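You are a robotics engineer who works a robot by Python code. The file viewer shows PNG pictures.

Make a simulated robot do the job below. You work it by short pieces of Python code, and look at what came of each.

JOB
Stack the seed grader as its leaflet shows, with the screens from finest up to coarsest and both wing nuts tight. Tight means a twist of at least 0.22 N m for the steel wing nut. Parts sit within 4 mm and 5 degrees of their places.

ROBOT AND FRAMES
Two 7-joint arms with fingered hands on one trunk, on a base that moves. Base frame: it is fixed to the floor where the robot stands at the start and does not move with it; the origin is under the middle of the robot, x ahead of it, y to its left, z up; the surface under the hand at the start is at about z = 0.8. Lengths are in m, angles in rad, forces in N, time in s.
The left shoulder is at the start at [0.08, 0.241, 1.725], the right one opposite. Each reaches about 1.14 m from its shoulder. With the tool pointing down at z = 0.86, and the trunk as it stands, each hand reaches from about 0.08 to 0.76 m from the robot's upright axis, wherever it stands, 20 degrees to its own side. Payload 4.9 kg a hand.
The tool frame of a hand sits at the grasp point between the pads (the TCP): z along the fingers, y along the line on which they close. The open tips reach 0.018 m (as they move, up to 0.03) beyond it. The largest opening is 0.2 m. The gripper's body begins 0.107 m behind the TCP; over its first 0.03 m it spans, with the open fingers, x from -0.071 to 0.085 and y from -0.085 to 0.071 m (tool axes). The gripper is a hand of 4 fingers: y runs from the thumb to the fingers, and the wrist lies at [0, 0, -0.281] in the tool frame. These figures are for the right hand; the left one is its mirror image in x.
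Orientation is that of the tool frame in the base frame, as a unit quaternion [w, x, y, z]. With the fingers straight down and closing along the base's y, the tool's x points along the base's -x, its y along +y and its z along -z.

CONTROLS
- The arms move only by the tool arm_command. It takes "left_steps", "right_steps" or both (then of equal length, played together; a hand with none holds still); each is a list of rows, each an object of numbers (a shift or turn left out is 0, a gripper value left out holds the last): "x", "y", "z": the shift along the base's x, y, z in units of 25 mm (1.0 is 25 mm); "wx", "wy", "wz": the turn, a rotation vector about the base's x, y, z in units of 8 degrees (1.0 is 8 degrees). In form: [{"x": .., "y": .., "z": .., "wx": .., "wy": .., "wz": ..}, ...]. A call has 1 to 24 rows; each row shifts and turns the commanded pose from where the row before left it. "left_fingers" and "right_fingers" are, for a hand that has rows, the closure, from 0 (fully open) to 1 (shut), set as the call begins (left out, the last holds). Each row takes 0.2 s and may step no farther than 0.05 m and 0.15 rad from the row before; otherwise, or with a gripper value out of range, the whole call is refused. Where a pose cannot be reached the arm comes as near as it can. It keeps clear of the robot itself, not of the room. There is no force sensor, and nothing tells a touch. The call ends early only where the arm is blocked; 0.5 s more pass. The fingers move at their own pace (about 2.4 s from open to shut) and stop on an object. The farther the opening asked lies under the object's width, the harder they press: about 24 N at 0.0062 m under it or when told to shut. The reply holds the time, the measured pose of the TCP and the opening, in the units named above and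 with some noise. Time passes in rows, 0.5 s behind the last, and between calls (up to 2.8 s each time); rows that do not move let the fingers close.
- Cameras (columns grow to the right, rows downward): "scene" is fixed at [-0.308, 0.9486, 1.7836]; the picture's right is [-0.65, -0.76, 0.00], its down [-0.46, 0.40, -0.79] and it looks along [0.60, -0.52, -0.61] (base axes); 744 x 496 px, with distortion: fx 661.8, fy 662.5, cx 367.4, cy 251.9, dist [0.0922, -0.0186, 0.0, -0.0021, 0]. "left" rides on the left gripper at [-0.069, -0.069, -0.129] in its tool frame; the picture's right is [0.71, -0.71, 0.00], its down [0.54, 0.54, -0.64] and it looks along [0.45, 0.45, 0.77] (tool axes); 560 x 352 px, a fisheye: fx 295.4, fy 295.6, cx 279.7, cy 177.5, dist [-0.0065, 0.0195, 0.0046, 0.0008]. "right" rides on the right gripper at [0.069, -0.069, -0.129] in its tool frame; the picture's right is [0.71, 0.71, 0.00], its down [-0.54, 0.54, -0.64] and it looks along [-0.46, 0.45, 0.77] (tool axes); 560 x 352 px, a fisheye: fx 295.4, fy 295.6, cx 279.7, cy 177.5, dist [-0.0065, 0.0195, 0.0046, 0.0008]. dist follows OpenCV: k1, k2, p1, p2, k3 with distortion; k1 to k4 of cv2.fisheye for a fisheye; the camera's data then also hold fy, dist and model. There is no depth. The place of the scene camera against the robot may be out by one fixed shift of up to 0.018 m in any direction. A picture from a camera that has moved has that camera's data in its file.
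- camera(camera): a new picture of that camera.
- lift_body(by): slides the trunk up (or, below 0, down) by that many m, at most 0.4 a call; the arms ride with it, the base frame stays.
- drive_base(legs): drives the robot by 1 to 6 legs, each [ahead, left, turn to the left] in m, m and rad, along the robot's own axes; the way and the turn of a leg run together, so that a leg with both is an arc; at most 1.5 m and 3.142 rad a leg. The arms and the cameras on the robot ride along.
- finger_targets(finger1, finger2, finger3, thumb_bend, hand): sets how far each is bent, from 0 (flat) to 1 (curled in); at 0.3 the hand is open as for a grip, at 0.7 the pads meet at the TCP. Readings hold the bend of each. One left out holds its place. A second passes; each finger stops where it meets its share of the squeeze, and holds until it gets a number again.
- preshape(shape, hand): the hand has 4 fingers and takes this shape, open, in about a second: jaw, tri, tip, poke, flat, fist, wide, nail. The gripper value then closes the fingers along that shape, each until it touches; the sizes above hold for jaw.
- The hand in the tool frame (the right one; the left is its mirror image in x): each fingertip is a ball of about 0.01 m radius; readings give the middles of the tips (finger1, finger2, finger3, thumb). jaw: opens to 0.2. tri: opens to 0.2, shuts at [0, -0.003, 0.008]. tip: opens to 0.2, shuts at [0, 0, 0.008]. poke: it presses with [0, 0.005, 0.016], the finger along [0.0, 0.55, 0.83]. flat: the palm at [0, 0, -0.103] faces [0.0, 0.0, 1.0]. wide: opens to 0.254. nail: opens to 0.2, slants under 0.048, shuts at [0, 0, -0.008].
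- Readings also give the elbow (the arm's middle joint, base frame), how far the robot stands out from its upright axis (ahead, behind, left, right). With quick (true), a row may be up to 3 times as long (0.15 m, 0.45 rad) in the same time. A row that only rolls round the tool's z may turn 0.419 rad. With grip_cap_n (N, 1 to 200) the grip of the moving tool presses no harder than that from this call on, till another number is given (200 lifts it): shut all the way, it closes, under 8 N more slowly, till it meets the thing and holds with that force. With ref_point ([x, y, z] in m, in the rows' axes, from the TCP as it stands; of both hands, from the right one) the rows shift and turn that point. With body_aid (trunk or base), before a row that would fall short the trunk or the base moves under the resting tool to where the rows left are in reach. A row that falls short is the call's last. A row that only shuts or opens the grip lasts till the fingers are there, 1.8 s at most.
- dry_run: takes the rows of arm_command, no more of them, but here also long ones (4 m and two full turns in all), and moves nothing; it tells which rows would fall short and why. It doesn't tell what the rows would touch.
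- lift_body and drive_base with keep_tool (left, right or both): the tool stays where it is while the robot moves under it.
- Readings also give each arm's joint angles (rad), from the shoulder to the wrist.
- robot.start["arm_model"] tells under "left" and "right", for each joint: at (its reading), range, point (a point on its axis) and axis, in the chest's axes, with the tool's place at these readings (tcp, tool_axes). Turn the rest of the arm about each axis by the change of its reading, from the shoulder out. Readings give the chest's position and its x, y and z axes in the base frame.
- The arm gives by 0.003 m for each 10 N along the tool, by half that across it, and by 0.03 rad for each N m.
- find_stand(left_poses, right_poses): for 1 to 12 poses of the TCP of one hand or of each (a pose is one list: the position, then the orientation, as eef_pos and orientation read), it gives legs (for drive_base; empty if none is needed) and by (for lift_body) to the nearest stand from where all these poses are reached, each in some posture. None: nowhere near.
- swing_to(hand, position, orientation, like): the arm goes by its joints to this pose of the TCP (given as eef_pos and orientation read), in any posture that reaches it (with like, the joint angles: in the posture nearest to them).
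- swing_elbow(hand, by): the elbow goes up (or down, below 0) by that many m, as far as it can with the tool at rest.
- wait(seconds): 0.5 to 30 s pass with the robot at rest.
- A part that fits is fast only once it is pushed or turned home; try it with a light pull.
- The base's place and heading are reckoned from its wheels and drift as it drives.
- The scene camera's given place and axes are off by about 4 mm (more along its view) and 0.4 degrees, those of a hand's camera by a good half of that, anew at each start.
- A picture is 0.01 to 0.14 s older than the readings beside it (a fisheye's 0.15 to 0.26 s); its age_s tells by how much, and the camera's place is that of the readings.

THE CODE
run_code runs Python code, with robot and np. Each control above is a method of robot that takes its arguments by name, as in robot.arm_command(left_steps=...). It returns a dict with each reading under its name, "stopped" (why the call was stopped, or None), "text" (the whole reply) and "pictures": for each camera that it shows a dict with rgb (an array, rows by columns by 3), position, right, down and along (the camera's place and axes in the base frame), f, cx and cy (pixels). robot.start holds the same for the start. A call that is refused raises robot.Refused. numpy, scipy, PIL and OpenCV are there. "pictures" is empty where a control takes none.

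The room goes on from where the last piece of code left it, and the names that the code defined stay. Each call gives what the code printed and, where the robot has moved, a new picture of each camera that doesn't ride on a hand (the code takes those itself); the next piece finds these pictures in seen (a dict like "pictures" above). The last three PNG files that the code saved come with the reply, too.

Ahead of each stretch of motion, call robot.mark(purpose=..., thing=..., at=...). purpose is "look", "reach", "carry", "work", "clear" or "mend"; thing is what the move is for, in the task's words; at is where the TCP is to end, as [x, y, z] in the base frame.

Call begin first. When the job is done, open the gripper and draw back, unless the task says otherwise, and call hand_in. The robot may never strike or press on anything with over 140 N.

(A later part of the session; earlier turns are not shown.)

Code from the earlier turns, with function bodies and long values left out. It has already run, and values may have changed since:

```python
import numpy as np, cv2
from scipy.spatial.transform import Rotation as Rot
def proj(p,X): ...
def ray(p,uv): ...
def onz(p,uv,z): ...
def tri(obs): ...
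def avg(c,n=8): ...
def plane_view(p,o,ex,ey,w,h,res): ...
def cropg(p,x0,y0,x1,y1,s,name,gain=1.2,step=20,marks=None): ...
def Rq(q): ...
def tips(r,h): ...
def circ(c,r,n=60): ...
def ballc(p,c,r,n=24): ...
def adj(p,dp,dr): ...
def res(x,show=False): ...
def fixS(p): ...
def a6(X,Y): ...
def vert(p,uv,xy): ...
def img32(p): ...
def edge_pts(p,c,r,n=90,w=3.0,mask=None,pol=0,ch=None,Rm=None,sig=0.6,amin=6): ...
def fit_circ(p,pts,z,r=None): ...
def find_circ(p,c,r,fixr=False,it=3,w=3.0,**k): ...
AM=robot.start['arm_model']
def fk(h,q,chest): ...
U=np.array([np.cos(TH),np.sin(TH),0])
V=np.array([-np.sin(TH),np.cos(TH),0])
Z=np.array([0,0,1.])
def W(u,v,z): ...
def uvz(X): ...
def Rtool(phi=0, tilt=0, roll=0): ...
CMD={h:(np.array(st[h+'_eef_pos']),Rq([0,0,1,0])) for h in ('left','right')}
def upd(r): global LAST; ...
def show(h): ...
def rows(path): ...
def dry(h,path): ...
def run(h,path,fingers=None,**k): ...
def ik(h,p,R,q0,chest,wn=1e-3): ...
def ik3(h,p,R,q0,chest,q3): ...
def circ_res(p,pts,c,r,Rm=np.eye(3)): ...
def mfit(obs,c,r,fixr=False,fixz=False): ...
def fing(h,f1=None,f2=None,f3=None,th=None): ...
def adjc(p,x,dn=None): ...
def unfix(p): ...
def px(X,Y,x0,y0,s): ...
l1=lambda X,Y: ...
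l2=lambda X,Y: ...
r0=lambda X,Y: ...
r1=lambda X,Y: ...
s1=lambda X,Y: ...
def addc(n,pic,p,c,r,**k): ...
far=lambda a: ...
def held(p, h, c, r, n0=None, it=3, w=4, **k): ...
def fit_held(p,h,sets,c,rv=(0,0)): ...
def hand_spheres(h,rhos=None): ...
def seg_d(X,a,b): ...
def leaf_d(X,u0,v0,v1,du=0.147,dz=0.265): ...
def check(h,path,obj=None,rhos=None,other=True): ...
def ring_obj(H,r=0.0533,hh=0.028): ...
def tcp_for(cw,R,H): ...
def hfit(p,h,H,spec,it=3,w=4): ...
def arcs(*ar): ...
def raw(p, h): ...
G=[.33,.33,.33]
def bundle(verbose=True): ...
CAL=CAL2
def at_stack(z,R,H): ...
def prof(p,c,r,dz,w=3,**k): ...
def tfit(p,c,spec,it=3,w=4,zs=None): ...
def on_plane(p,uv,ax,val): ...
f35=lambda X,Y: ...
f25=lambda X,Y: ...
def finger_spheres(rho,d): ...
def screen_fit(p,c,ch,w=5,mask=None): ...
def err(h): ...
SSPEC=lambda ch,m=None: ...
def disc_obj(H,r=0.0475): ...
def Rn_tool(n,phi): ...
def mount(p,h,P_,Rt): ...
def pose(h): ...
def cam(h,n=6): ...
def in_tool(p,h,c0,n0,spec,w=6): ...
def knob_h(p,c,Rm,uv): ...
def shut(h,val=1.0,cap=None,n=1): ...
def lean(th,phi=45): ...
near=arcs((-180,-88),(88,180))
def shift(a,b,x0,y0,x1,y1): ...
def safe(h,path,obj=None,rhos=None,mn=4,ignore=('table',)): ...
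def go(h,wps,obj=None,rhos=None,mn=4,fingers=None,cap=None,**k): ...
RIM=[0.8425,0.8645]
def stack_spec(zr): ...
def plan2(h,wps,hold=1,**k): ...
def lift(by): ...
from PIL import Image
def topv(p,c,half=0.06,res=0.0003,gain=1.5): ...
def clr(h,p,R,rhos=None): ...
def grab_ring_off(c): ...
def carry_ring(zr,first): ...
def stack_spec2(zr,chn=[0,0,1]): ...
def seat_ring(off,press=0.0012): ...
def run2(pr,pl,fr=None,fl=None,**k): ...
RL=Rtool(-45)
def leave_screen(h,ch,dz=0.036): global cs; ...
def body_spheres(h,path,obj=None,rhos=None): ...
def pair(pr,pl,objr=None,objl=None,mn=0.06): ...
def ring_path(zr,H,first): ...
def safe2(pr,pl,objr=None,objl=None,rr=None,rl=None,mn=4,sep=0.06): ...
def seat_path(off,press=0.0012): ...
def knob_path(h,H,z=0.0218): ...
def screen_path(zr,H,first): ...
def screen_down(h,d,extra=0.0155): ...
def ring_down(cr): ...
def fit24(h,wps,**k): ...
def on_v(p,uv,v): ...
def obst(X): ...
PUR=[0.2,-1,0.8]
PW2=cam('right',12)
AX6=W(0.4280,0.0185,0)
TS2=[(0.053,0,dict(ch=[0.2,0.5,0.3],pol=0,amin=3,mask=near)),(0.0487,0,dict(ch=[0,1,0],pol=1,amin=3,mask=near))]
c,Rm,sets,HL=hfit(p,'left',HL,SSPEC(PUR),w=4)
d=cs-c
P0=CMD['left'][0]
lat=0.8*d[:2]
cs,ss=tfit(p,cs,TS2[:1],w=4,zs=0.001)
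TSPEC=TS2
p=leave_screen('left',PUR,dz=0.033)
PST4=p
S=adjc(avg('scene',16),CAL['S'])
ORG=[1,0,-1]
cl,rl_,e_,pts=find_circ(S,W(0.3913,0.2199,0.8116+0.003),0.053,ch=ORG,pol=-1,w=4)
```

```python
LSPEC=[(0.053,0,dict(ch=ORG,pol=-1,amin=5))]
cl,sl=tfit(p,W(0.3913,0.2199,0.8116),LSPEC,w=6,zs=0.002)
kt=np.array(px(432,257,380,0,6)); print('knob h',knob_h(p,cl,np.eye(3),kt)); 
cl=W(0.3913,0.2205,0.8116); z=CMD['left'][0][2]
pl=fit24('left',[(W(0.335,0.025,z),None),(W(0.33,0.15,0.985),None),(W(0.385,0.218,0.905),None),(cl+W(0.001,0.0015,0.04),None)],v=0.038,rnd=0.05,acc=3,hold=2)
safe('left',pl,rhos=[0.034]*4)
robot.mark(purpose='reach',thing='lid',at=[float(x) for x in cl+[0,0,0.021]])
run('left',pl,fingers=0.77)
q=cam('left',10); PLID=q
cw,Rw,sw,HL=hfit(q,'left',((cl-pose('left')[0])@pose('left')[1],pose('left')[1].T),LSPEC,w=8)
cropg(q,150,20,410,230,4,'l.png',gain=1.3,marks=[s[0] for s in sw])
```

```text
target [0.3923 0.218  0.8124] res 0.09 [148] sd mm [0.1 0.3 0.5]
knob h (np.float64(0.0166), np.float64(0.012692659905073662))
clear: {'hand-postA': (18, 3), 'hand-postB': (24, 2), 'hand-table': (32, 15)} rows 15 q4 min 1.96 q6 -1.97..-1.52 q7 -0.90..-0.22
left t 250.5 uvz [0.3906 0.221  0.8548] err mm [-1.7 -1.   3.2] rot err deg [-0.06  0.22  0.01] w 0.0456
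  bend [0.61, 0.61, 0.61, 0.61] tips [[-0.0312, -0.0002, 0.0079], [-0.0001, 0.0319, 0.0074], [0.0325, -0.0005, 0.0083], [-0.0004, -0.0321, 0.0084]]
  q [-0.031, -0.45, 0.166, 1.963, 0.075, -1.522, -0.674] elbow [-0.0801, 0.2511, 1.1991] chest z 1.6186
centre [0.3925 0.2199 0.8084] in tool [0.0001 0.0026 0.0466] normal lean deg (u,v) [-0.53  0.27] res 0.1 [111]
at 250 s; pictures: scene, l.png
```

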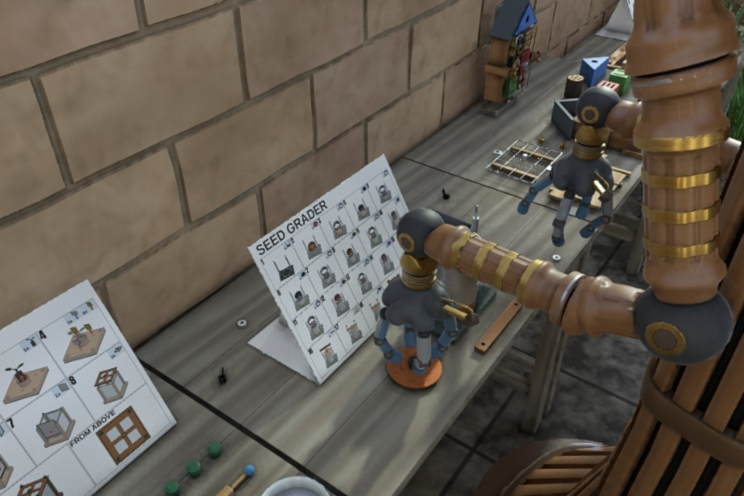

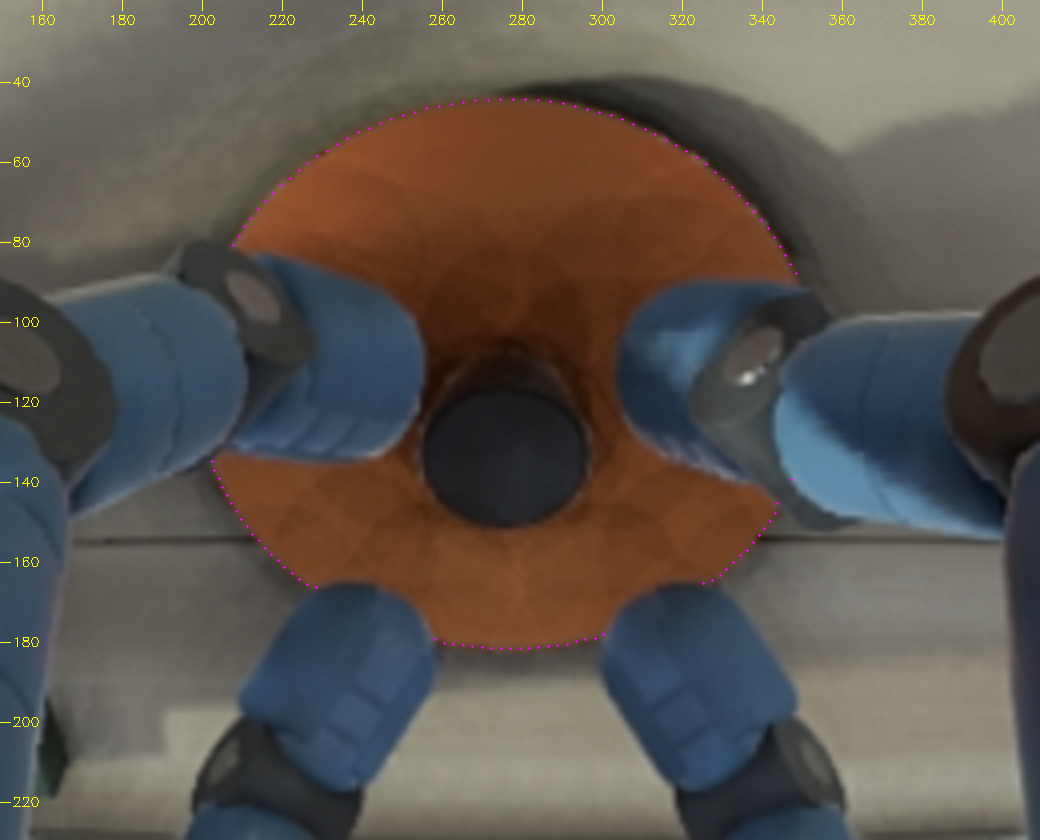

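```python
kt2=np.array(px(505,458,150,20,4))
K,res_=tri([(PST4,kt),(PLID,kt2)]); print('knob top',uvz(K),res_)
pts1=sl[0][0]; pts2=sw[0][0]
cL,rL,eL=mfit([(PST4,pts1),(PLID,pts2)],cw,0.053); print(uvz(cL),rL,eL)
for z_ in (K[2],):
    ck,rk,ek,pk=find_circ(PLID,K,0.012,ch=G,pol=1,w=4,amin=4,mask=arcs((-100,100))); print(uvz(ck),rk)
print('base near edge',uvz(onz(PLID,np.array([px(503,350,150,20,4)]),cL[2])-cL))
print(knob_h(PLID,cw,np.eye(3),kt2))
```

```text
knob top [0.39271841 0.22017441 0.8251772 ] [array([-0.2, -0.3]), array([0.3, 0.5])]
[0.39285486 0.22021329 0.80838201] 0.05344167049952199 0.19475771698373656
[0.39286537 0.21987082 0.8251772 ] 0.012999436887407583
base near edge [-0.01114182 -0.00067132  0.        ]
(np.float64(0.0165), np.float64(0.10019876936076817))
at 250 s; pictures: none, as the robot has not moved
```

```python
LSPEC=[(0.0533,0,dict(ch=ORG,pol=-1,amin=5))]
cw,Rw,sw,HL=hfit(PLID,'left',HL,LSPEC,w=3)
tl=CMD['left'][0]+pose('left')[1]@(HL[0]-np.array([0.0003,0.0005,0.0228]))
go('left',[(tl,None)],v=0.007,acc=3)
q=cam('left')
cw,Rw,sw,HL=hfit(q,'left',((cw-pose('left')[0])@pose('left')[1],pose('left')[1].T),LSPEC,w=5)
cropg(q,150,20,410,230,4,'l.png',gain=1.3,marks=[s[0] for s in sw])
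```

```text
centre [0.3931 0.2199 0.8073] in tool [0.0005 0.003  0.0476] normal lean deg (u,v) [-0.57  0.29] res 0.1 [111]
clear: {'hand-table': (8, 7)} rows 7 q4 min 1.89 q6 -1.52..-1.46 q7 -0.69..-0.68
left t 252.2 uvz [0.392  0.2195 0.8307] err mm [-2.  -0.8  3.9] rot err deg [0.05 0.25 0.01] w 0.0465
  bend [0.61, 0.61, 0.61, 0.61] tips [[-0.0312, -0.0002, 0.0079], [0.0001, 0.0329, 0.0069], [0.0325, -0.0005, 0.0083], [-0.0004, -0.0321, 0.0084]]
  q [-0.033, -0.438, 0.161, 1.897, 0.07, -1.468, -0.672] elbow [-0.0746, 0.2545, 1.195] chest z 1.6186
centre [0.3916 0.2193 0.8093] in tool [-0.0001  0.0001  0.0219] normal lean deg (u,v) [-0.39  0.09] res 0.11 [102]
at 252 s; pictures: scene, l.png
```

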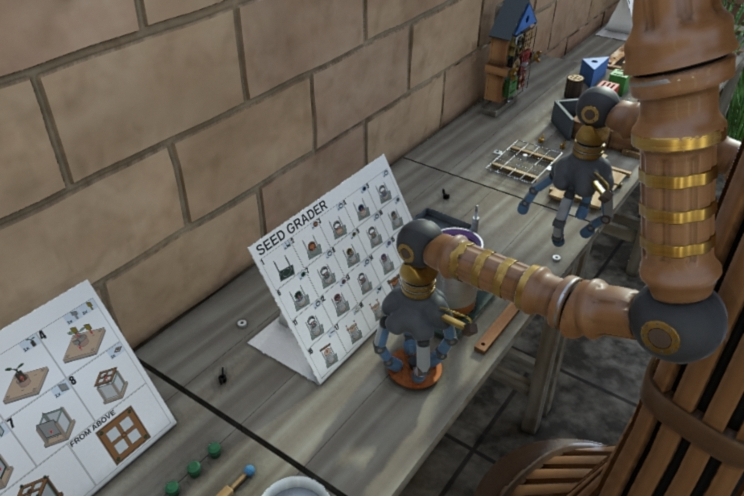

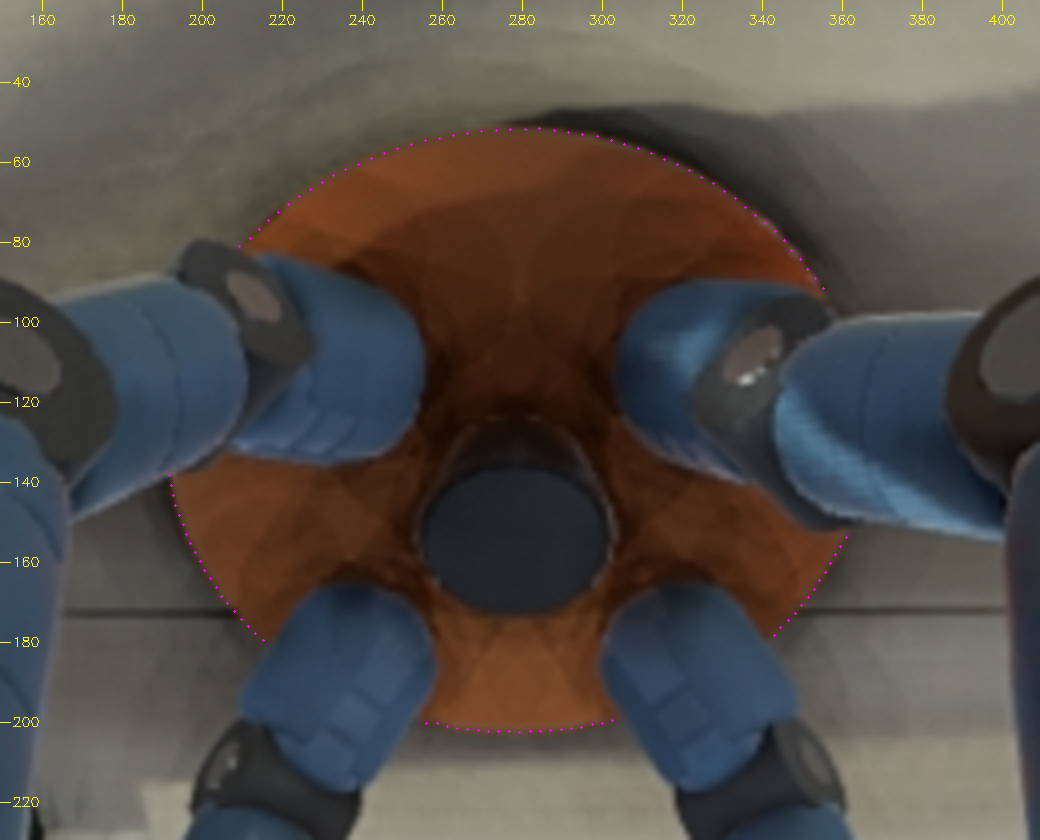

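```python
shut('left',1.0,cap=10,n=2)
robot.mark(purpose='carry',thing='lid',at=[float(x) for x in AX6+[0,0,RIM[6]+0.026]])
go('left',[(CMD['left'][0]+W(-0.002,0,0.018),None)],v=0.009,acc=2,hold=0)
q=cam('left')
cw,Rw,sw,HL=hfit(q,'left',HL,LSPEC,w=5)
cropg(q,150,20,410,230,4,'l.png',gain=1.3,marks=[s[0] for s in sw])
S=adjc(avg('scene',12),CAL['S']); cropg(S,370,300,470,400,8,'s.png',gain=1.5)
```

```text
left t 253.1 uvz [0.3918 0.2192 0.8308] err mm [-2.3 -1.1  4. ] rot err deg [-0.03  0.11  0.01] w 0.0293
  bend [0.65, 0.64, 0.64, 0.64] tips [[-0.0232, -0.0006, 0.0082], [-0.0007, 0.0241, 0.0075], [0.0246, 0.0002, 0.0077], [-0.0003, -0.023, 0.009]]
  q [-0.033, -0.438, 0.161, 1.899, 0.072, -1.466, -0.672] elbow [-0.0732, 0.2546, 1.1967] chest z 1.6186
clear: {'hand-table': (9, 1)} rows 4 q4 min 1.89 q6 -1.50..-1.47 q7 -0.68..-0.68
left t 254.3 uvz [0.3895 0.219  0.846 ] err mm [-2.6 -1.3  1.2] rot err deg [-0.03  0.11  0.01] w 0.0235
  bend [0.66, 0.66, 0.66, 0.65] tips [[-0.0212, 0.0007, 0.0078], [0.0001, 0.02, 0.0075], [0.0208, 0.0, 0.0063], [0.0007, -0.0209, 0.0076]]
  q [-0.033, -0.452, 0.161, 1.946, 0.073, -1.503, -0.668] elbow [-0.0789, 0.2506, 1.199] chest z 1.6186
centre [0.3906 0.22   0.8243] in tool [0.0015 0.0007 0.0224] normal lean deg (u,v) [-3.06  0.66] res 0.1 [104]
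at 254 s; pictures: scene, l.png, s.png
```

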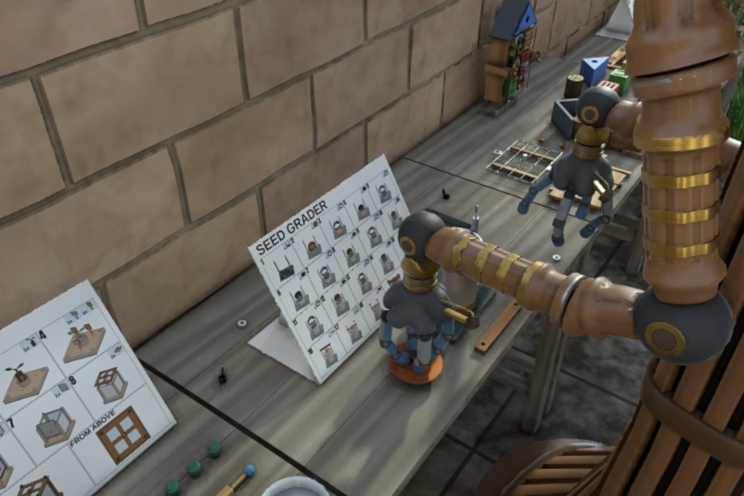

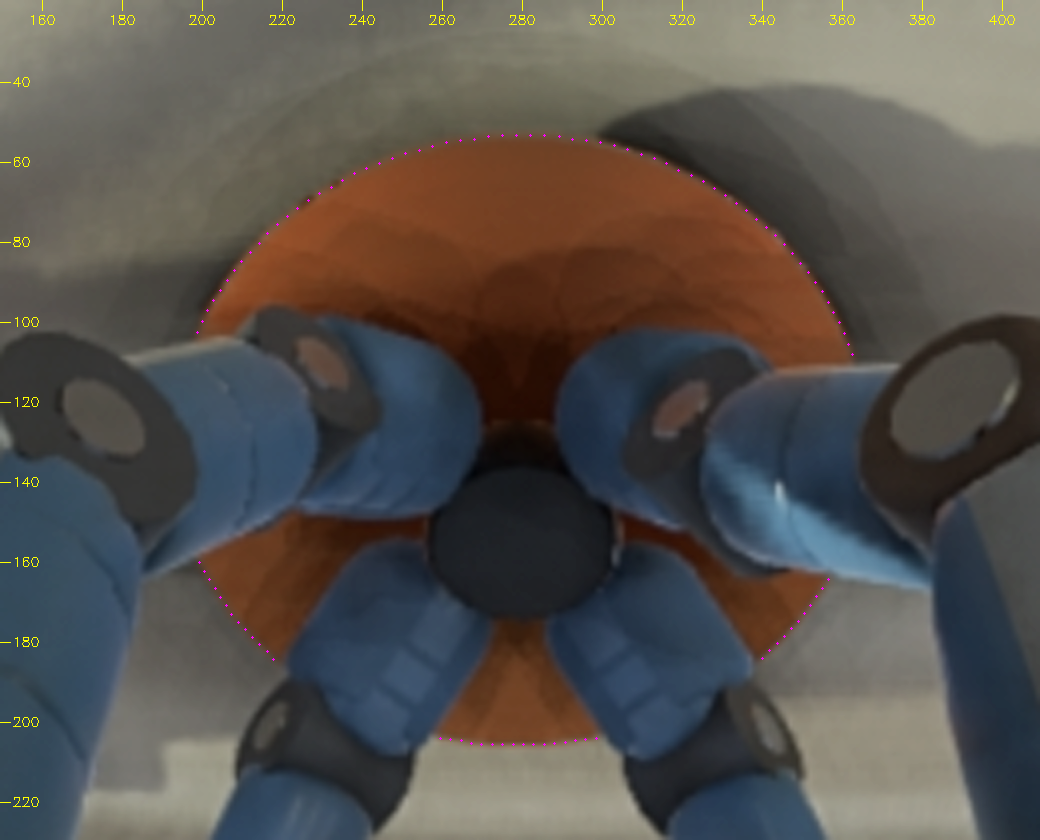

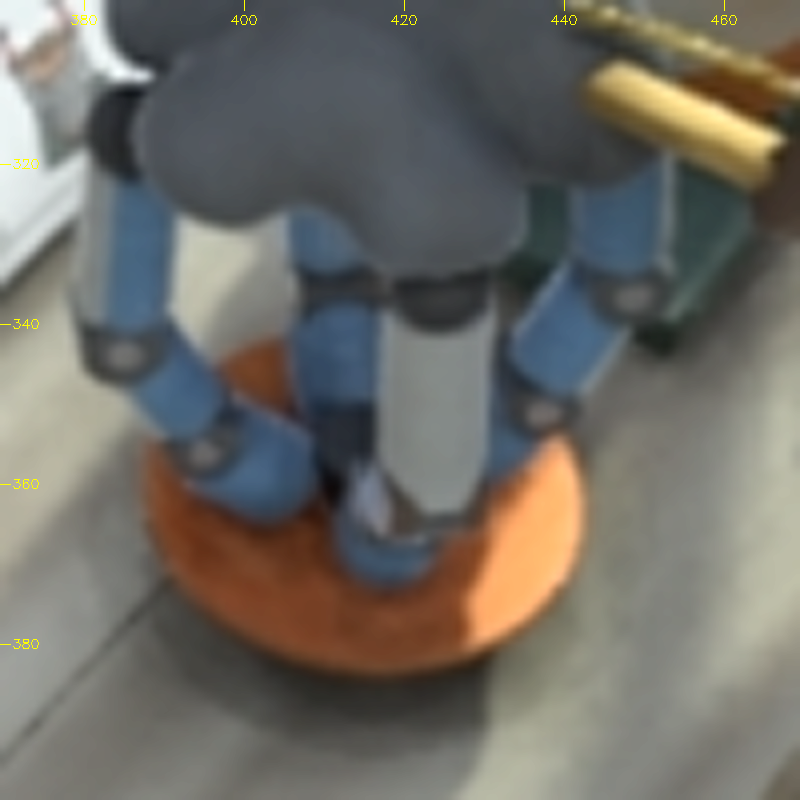

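```python
def level(R,H):
    n=R@H[1][:,2]; ax=np.cross(n,Z); s=np.linalg.norm(ax)
    return Rot.from_rotvec(ax/max(s,1e-9)*np.arcsin(s)).as_matrix()@R
RLv=level(RL,HL)
hov=tcp_for(AX6+[0,0,RIM[6]+0.024],RLv,HL); z=hov[2]+0.002
pl=fit24('left',[(W(0.375,0.215,0.93),None),(W(0.33,0.15,z-0.005),RLv),(W(0.315,0.0195,z),None),(hov+W(0.0022,0.0013,-0.0022),None)],v=0.035,rnd=0.06,acc=4,hold=2)
safe('left',pl,disc_obj(HL,0.0535)); run('left',pl)
p=cam('left',10); PST5=p
c,Rm,sets,HL=hfit(p,'left',HL,LSPEC,w=4)
cs,ss=tfit(p,AX6+[0,0,RIM[6]],[(0.053,0,dict(ch=[0,0.3,0.7],pol=0,amin=3,mask=arcs((125,180),(-180,-125)))),(0.0487,0,dict(ch=[0,1,0],pol=1,amin=3,mask=arcs((150,180),(-180,-150))))],w=4,zs=0.0005)
print('offset',uvz(cs-c).round(4))
cropg(p,150,0,410,230,4,'l.png',gain=1.3,marks=[s[0] for s in sets]+[(s[0],(0,255,255)) for s in ss])
```

```text
clear: {'hand-postA': (34, 7), 'hand-postB': (31, 14), 'hand-table': (30, 1), 'obj-postA': (14, 18), 'obj-postB': (14, 18), 'obj-table': (20, 1)} rows 18 q4 min 1.95 q6 -2.05..-1.51 q7 -0.68..-0.04
left t 261.7 uvz [0.43   0.0166 1.0211] err mm [ 0.  -2.4  1.9] rot err deg [-0.14 -0.04  0.07] w 0.023
  bend [0.66, 0.66, 0.66, 0.65] tips [[-0.0197, 0.0009, 0.0082], [0.0014, 0.0193, 0.0077], [0.0204, 0.0009, 0.0082], [0.0007, -0.0209, 0.0076]]
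  q [-1.468, -0.284, 0.944, 2.143, 0.29, -2.002, 0.106] elbow [0.1028, 0.3446, 1.1826] chest z 1.6178
centre [0.4298 0.0183 0.9991] in tool [0.0016 0.0007 0.0227] normal lean deg (u,v) [ 2.05 -0.75] res 0.22 [104]
target [0.4282 0.0187 0.9751] res 0.2 [45, 30] sd mm [0.2 0.2 0.8]
offset [-0.0017  0.0004 -0.024 ]
at 262 s; pictures: scene, l.png
```

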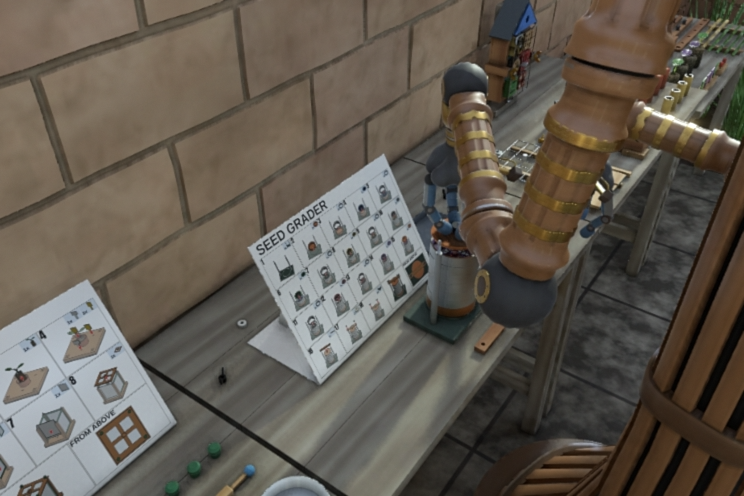

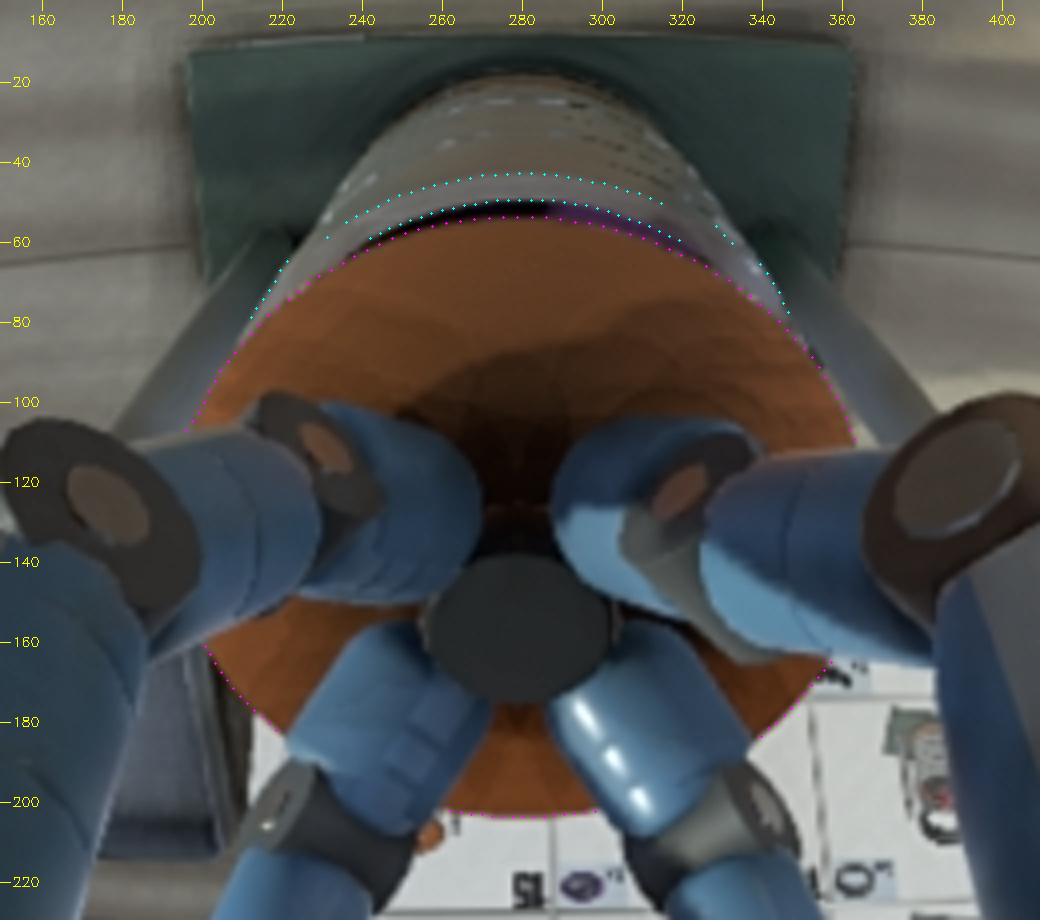

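```python
def move_held(h,H,d,lev=1.0):
    P0,R0_=CMD[h]; Rl=level(pose(h)[1],H)@pose(h)[1].T
    Rl=Rot.from_rotvec(lev*Rot.from_matrix(Rl).as_rotvec()).as_matrix(); R1=Rl@R0_
    return (P0+R0_@H[0]+d-R1@H[0],R1)
d=cs-c; d[2]+=0.014
go('left',[move_held('left',HL,d,0.8)],v=0.006,w=0.02,acc=2)
p=cam('left',10)
c,Rm,sets,HL=hfit(p,'left',HL,LSPEC,w=4)
cs,ss=tfit(p,cs,[(0.053,0,dict(ch=[0,0.3,0.7],pol=0,amin=3,mask=arcs((135,180),(-180,-135))))],w=3,zs=0.0003)
print('offset',uvz(cs-c).round(4))
cropg(p,150,0,410,230,4,'l.png',gain=1.3,marks=[s[0] for s in sets]+[(s[0],(0,255,255)) for s in ss])
```

```text
clear: {'hand-postA': (39, 4), 'hand-postB': (38, 2)} rows 4 q4 min 2.14 q6 -2.00..-1.94 q7 0.10..0.16
left t 263.0 uvz [0.4266 0.0168 1.0122] err mm [-1.  -2.8  3. ] rot err deg [0.06 0.05 0.02] w 0.0244
  bend [0.66, 0.66, 0.66, 0.65] tips [[-0.0197, 0.0009, 0.0082], [0.0014, 0.0193, 0.0077], [0.0212, 0.0006, 0.0081], [-0.0009, -0.0213, 0.007]]
  q [-1.454, -0.321, 0.895, 2.147, 0.291, -1.946, 0.138] elbow [0.0955, 0.36, 1.1881] chest z 1.6178
centre [0.4274 0.0177 0.9894] in tool [0.0016 0.0008 0.0225] normal lean deg (u,v) [ 0.7  -0.15] res 0.2 [103]
target [0.429  0.0183 0.9751] res 0.21 [32] sd mm [0.2 0.2 0.5]
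offset [ 0.0016  0.0006 -0.0143]
at 263 s; pictures: scene, l.png
```

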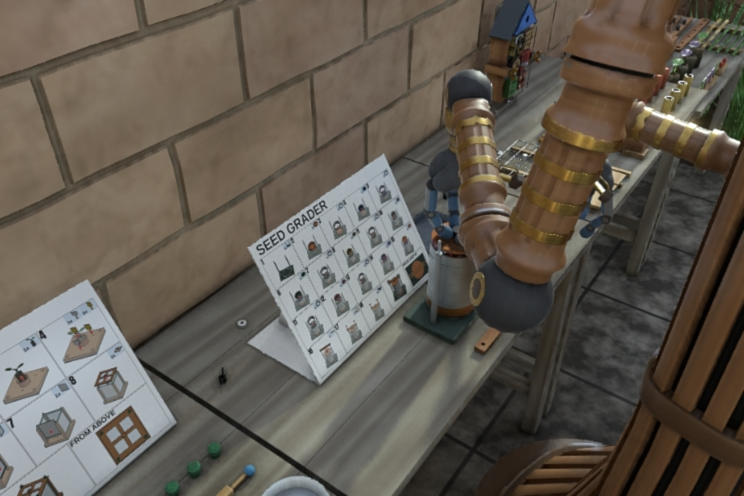

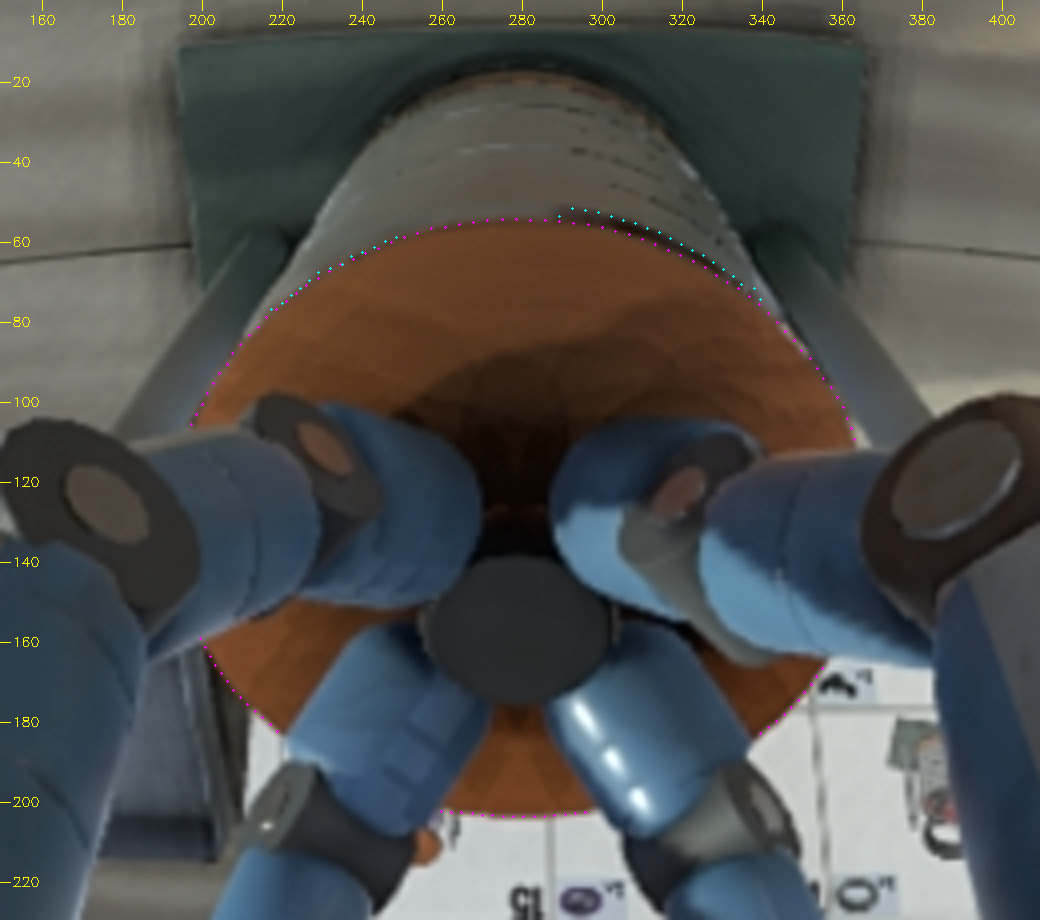

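```python
cs0=W(0.4282,0.0187,0.9751)
cs,ss=tfit(p,cs0,[(0.053,0,dict(ch=[0,-0.5,1],pol=-1,amin=0.8,mask=arcs((150,180),(-180,-160))))],w=2.5,zs=0.0002,it=2)
print('offset',uvz(cs-c).round(4))
cropg(p,210,20,350,90,8,'l.png',gain=2.0,marks=[(s[0],(0,255,255)) for s in ss]+[(proj(p,circ(cs0,0.053,120)),(255,255,0))])
cropg(PST5,210,20,350,90,8,'t.png',gain=2.0,marks=[(proj(PST5,circ(cs0,0.053,120)),(255,255,0))])
# static reference: base plate front corners in both pictures
for nm,pp in (('before',PST5),('now',p)):
    g=cv2.cvtColor(pp['rgb'],cv2.COLOR_RGB2GRAY)
    im=plane_view(pp,W(0.40,0.14,0.813),-V,-U,0.24,0.075,0.0004); globals()['pv_'+nm]=cv2.cvtColor(im,cv2.COLOR_RGB2GRAY).astype(np.float32)
print('shift of plate (v,u) mm',-np.array(cv2.phaseCorrelate(pv_before,pv_now,cv2.createHanningWindow(pv_now.shape[::-1],cv2.CV_32F))[0])*0.4)
```

```text
target [0.4282 0.016  0.9751] res 0.15 [10] sd mm [0.5 1.3 0.3]
offset [ 0.0009 -0.0017 -0.0143]
shift of plate (v,u) mm [-0.52973355  1.93464844]
at 263 s; pictures: l.png, t.png
```

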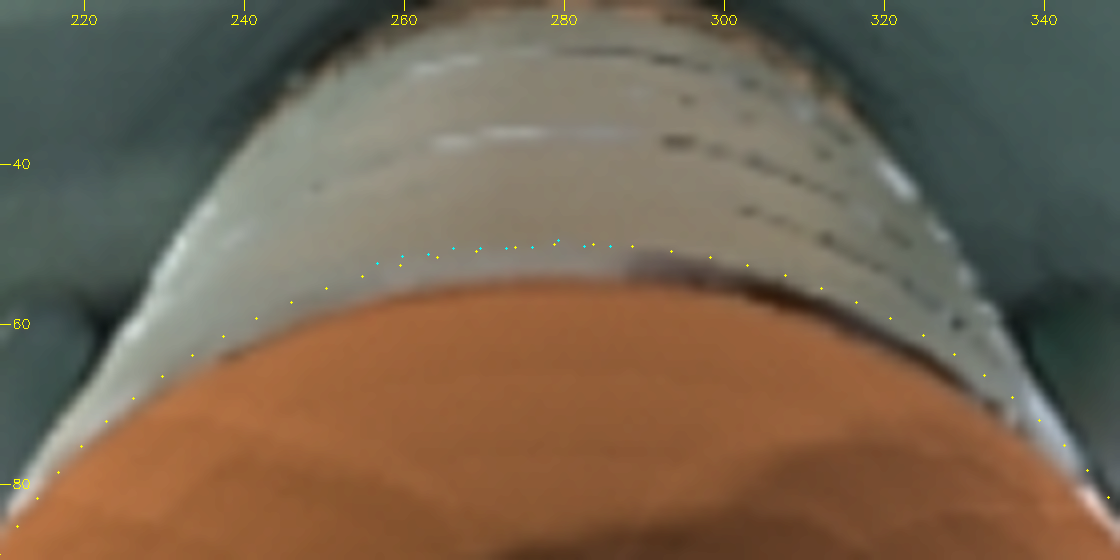

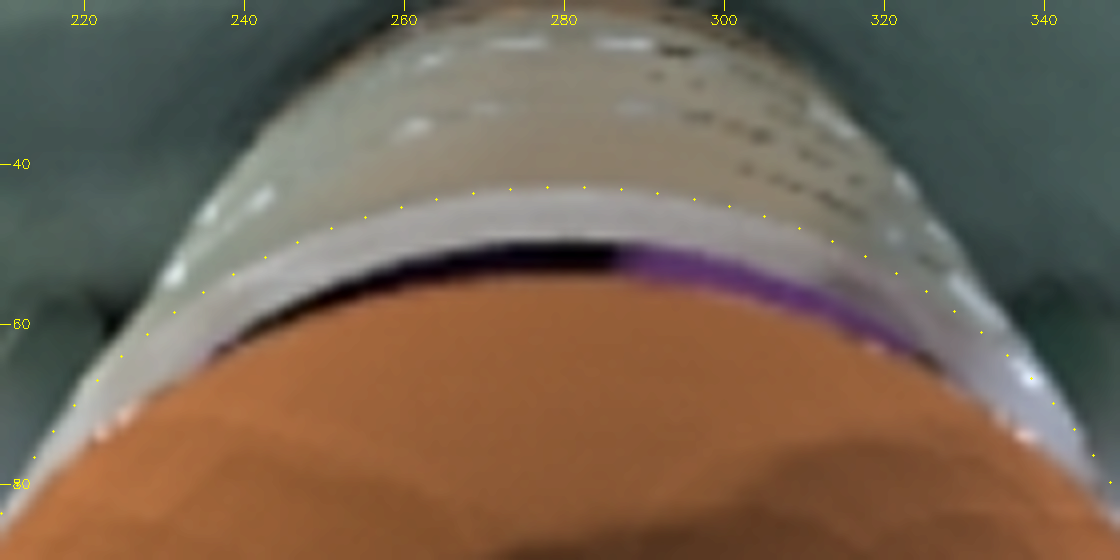

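```python
P0=CMD['left'][0]; lat=W(0.0009,0.0004,0)
go('left',[(P0+lat+[0,0,-0.002],None),(P0+lat+[0,0,-0.0118],None)],v=0.004,acc=2,rnd=0.002)
p=cam('left',10)
c,Rm,sets,HL=hfit(p,'left',HL,LSPEC,w=4)
cropg(p,150,0,410,230,4,'l.png',gain=1.3,marks=[s[0] for s in sets])
S=adjc(avg('scene',12),CAL['S']); cropg(S,410,200,510,300,8,'s.png',gain=1.5)
```

```text
clear: {'hand-postA': (36, 6), 'hand-postB': (36, 6)} rows 6 q4 min 2.12 q6 -1.94..-1.91 q7 0.12..0.13
left t 264.7 uvz [0.426  0.0177 0.9981] err mm [-2.5 -2.4  0.7] rot err deg [0.06 0.05 0.02] w 0.024
  bend [0.66, 0.66, 0.66, 0.65] tips [[-0.0197, 0.0009, 0.0082], [0.0014, 0.0193, 0.0077], [0.0214, 0.0005, 0.0088], [-0.0009, -0.0213, 0.007]]
  q [-1.447, -0.33, 0.881, 2.122, 0.29, -1.915, 0.136] elbow [0.0968, 0.3662, 1.1841] chest z 1.6178
centre [0.428  0.0184 0.9766] in tool [0.0016 0.0009 0.0228] normal lean deg (u,v) [0.46 0.28] res 0.2 [103]
at 265 s; pictures: scene, l.png, s.png
```

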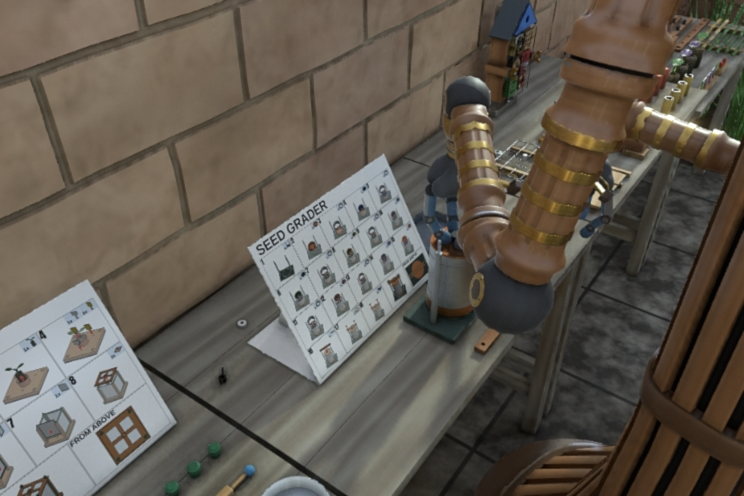

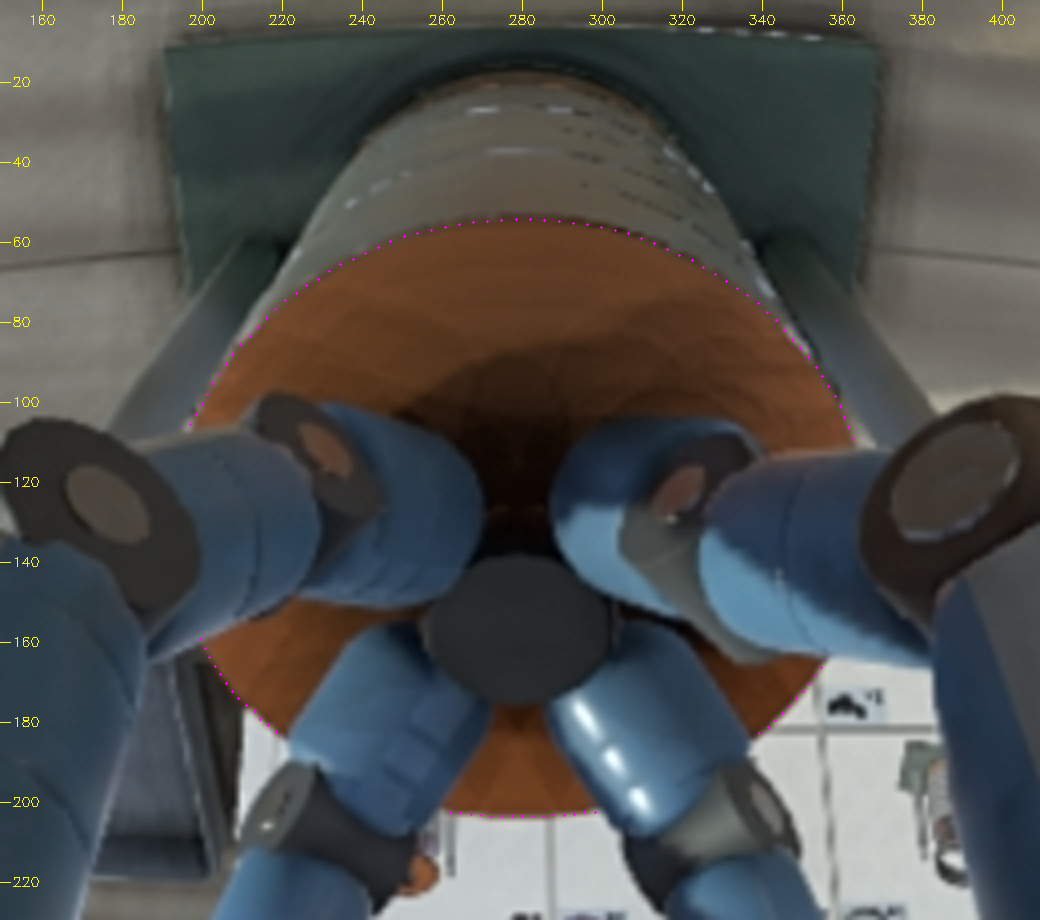

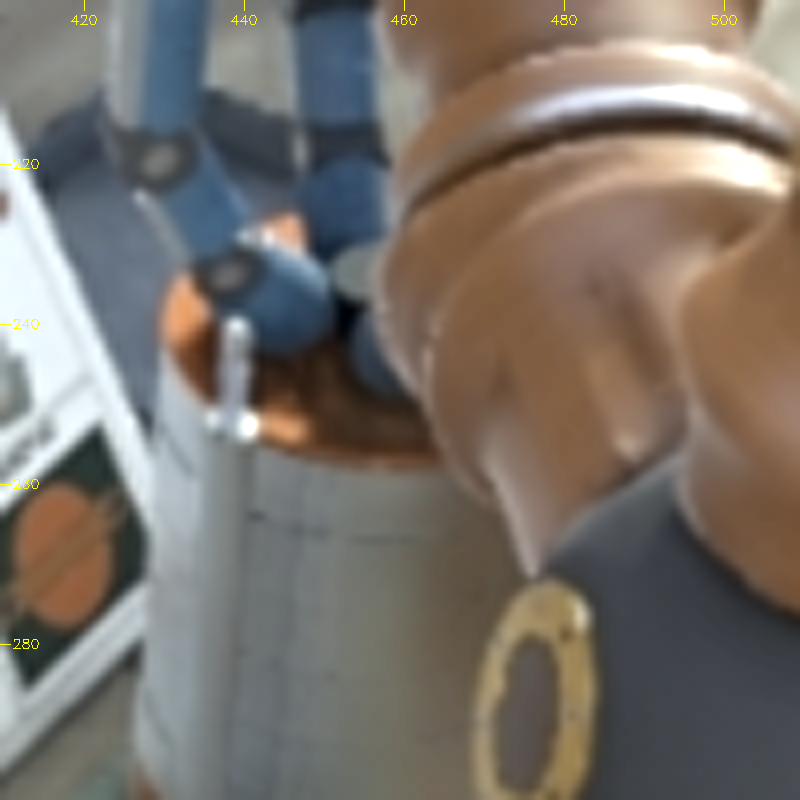

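```python
print(AM['left']['range'])
cropg(PST5,185,0,375,80,6,'l.png',gain=2.2)
cropg(S,455,280,545,370,10,'s.png',gain=1.3,step=10)
cropg(PW2,265,85,310,130,16,'r.png',gain=1.0,step=5)
```

```text
[[-1.8675, 1.8675], [-1.15192, 2.16421], [-2.56563, 2.56563], [0.03491, 2.56563], [-2.86234, 2.86234], [-2.00713, 2.00713], [-3.00197, 3.00197]]
at 265 s; pictures: l.png, s.png, r.png
```

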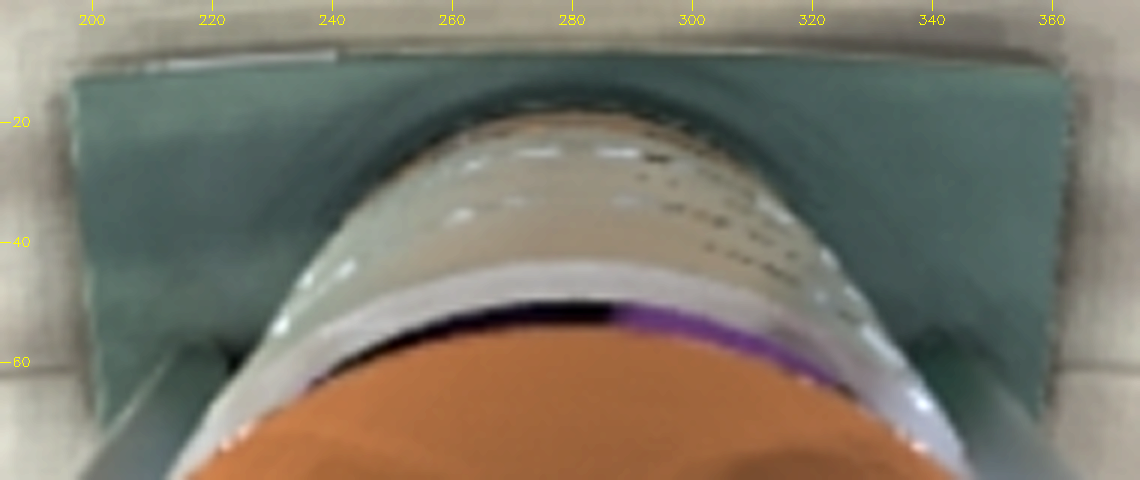

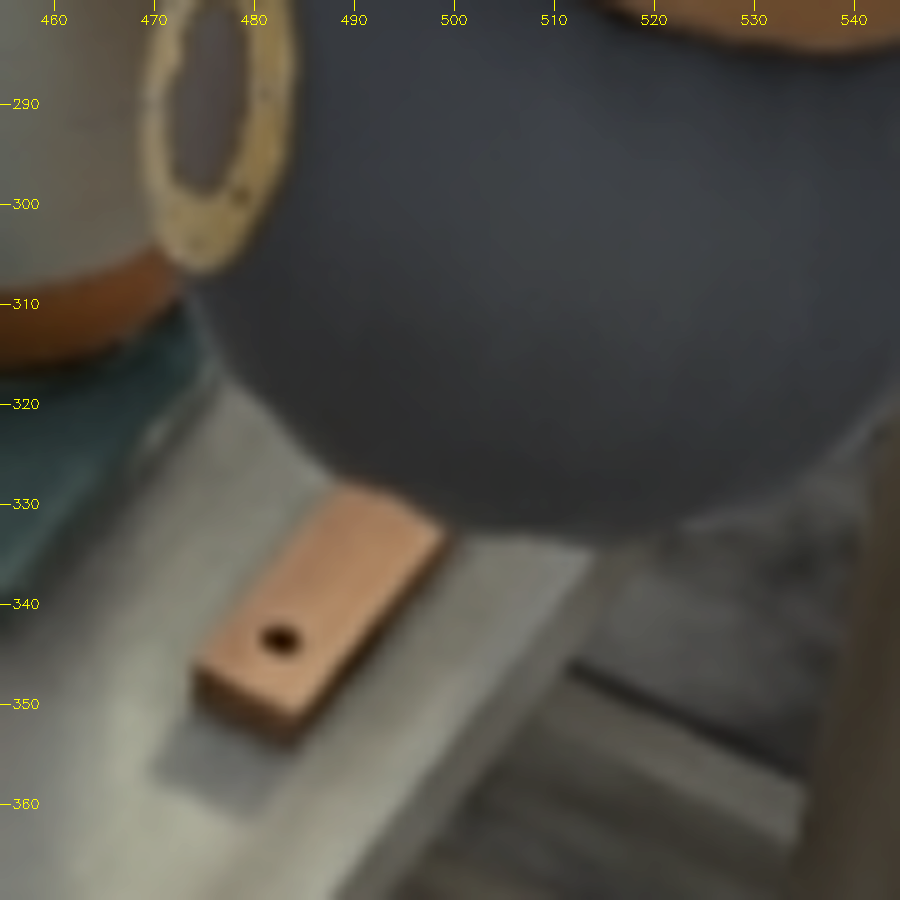

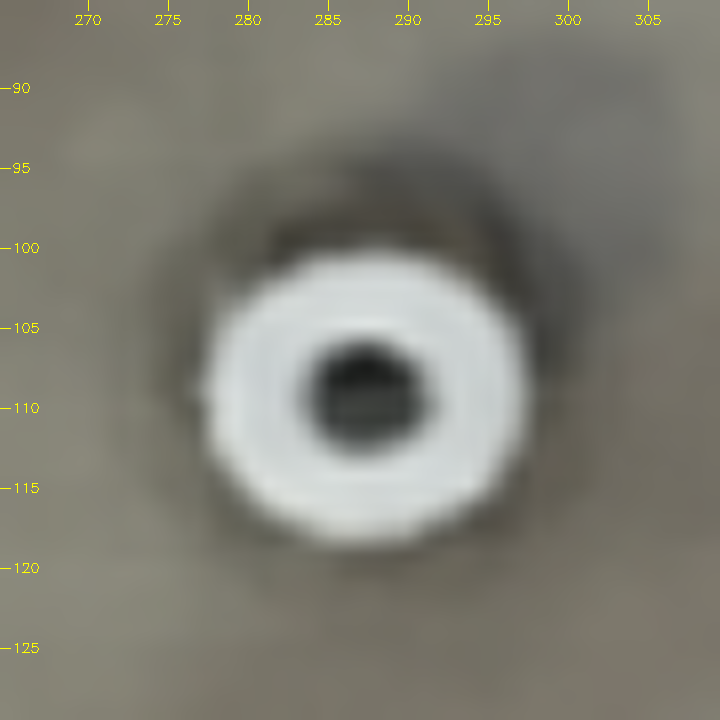

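```python
for XY in ((78,78),(560,52),(1062,68)): print('plate',uvz(onz(PST5,np.array([px(*XY,185,0,6)]),0.813)).round(4))
A_=onz(S,np.array([px(194,660,455,280,10)]),0.811); B_=onz(S,np.array([px(296,712,455,280,10)]),0.811)
print(uvz(A_),uvz(B_),'thick',A_[2]-vert(S,np.array([px(194,703,455,280,10)]),A_)[2],B_[2]-vert(S,np.array([px(294,752,455,280,10)]),B_)[2])
print('hole',uvz(onz(S,np.array([px(281,640,455,280,10)]),0.811)))
cw2,rw2,e_,pts=find_circ(PW2,onz(PW2,np.array([px(367,397,265,85,16)]),0.806),0.009,ch=G,pol=-1,w=2); print('washer2',uvz(cw2),rw2, find_circ(PW2,cw2,0.0035,ch=G,pol=1,w=1.5)[1])
robot.mark(purpose='clear',thing='lid',at=[float(x) for x in CMD['left'][0]+[0,0,0.047]])
shut('left',0.76,cap=200,n=1)
lift(0.047)
p=cam('left',12); PST6=p
c,Rm,sets,_=hfit(p,'left',((AX6+[0,0,0.978]-pose('left')[0])@pose('left')[1],pose('left')[1].T),[(0.053,0,dict(ch=ORG,pol=-1,amin=5))],w=6)
Image.fromarray((p['rgb']*1.3).clip(0,255).astype(np.uint8)).resize((1120,704),Image.LANCZOS).save('l.png'); show('left')
```

```text
plate [ 0.3657 -0.0722  0.813 ]
plate [0.3651 0.018  0.813 ]
plate [0.3634 0.1122 0.813 ]
[0.32524589 0.10091954 0.811     ] [0.30197763 0.10150119 0.811     ] thick 0.01201005549317924 0.011188081026972663
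hole [0.31386319 0.08559984 0.811     ]
washer2 [ 0.31139318 -0.2736357   0.806     ] 0.009064102986040096 0.0033440163747849127
left t 266.0 uvz [0.426  0.0176 0.9985] err mm [-2.5 -2.5  1.1] rot err deg [0.06 0.05 0.02] w 0.0476
  bend [0.61, 0.6, 0.6, 0.61] tips [[-0.0329, 0.0001, 0.0077], [0.0003, 0.034, 0.0085], [0.034, -0.0011, 0.0086], [0.0, -0.033, 0.0076]]
  q [-1.447, -0.328, 0.883, 2.122, 0.29, -1.915, 0.136] elbow [0.0987, 0.3632, 1.1841] chest z 1.6178
right t 267.2 uvz [ 0.292  -0.262   0.9658] err mm [ 2.  -2.  -1.2] rot err deg [-0.07  0.09  0.25] w 0.0528
  bend [0.5, 0.28, 0.5, 0.61] tips [[0.0596, 0.0002, 0.008], [0.0002, 0.1114, 0.0062], [-0.0598, 0.0008, 0.0076], [0.0004, -0.0322, 0.008]]
  q [-0.225, -0.422, 0.01, 2.115, 0.002, -1.693, -0.024] elbow [-0.0611, -0.2742, 1.24] chest z 1.663
left [0.4286 0.018  1.0473] [ 0.0001 -0.0021  0.0029]
centre [0.4299 0.0185 0.9782] in tool [0.0027 0.002  0.0691] normal lean deg (u,v) [-0.02  0.53] res 0.1 [140]
left t 267.2 uvz [0.4286 0.0181 1.0474] err mm [ 0.1 -1.9  3. ] rot err deg [0.01 0.01 0.05] w 0.048
  bend [0.61, 0.6, 0.6, 0.6] tips [[-0.0329, 0.0001, 0.0077], [0.0003, 0.034, 0.0085], [0.034, -0.0011, 0.0086], [0.0002, -0.0336, 0.0081]]
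  q [-1.452, -0.33, 0.888, 2.126, 0.293, -1.92, 0.138] elbow [0.0954, 0.3658, 1.2281] chest z 1.663
at 267 s; pictures: scene, l.png
```

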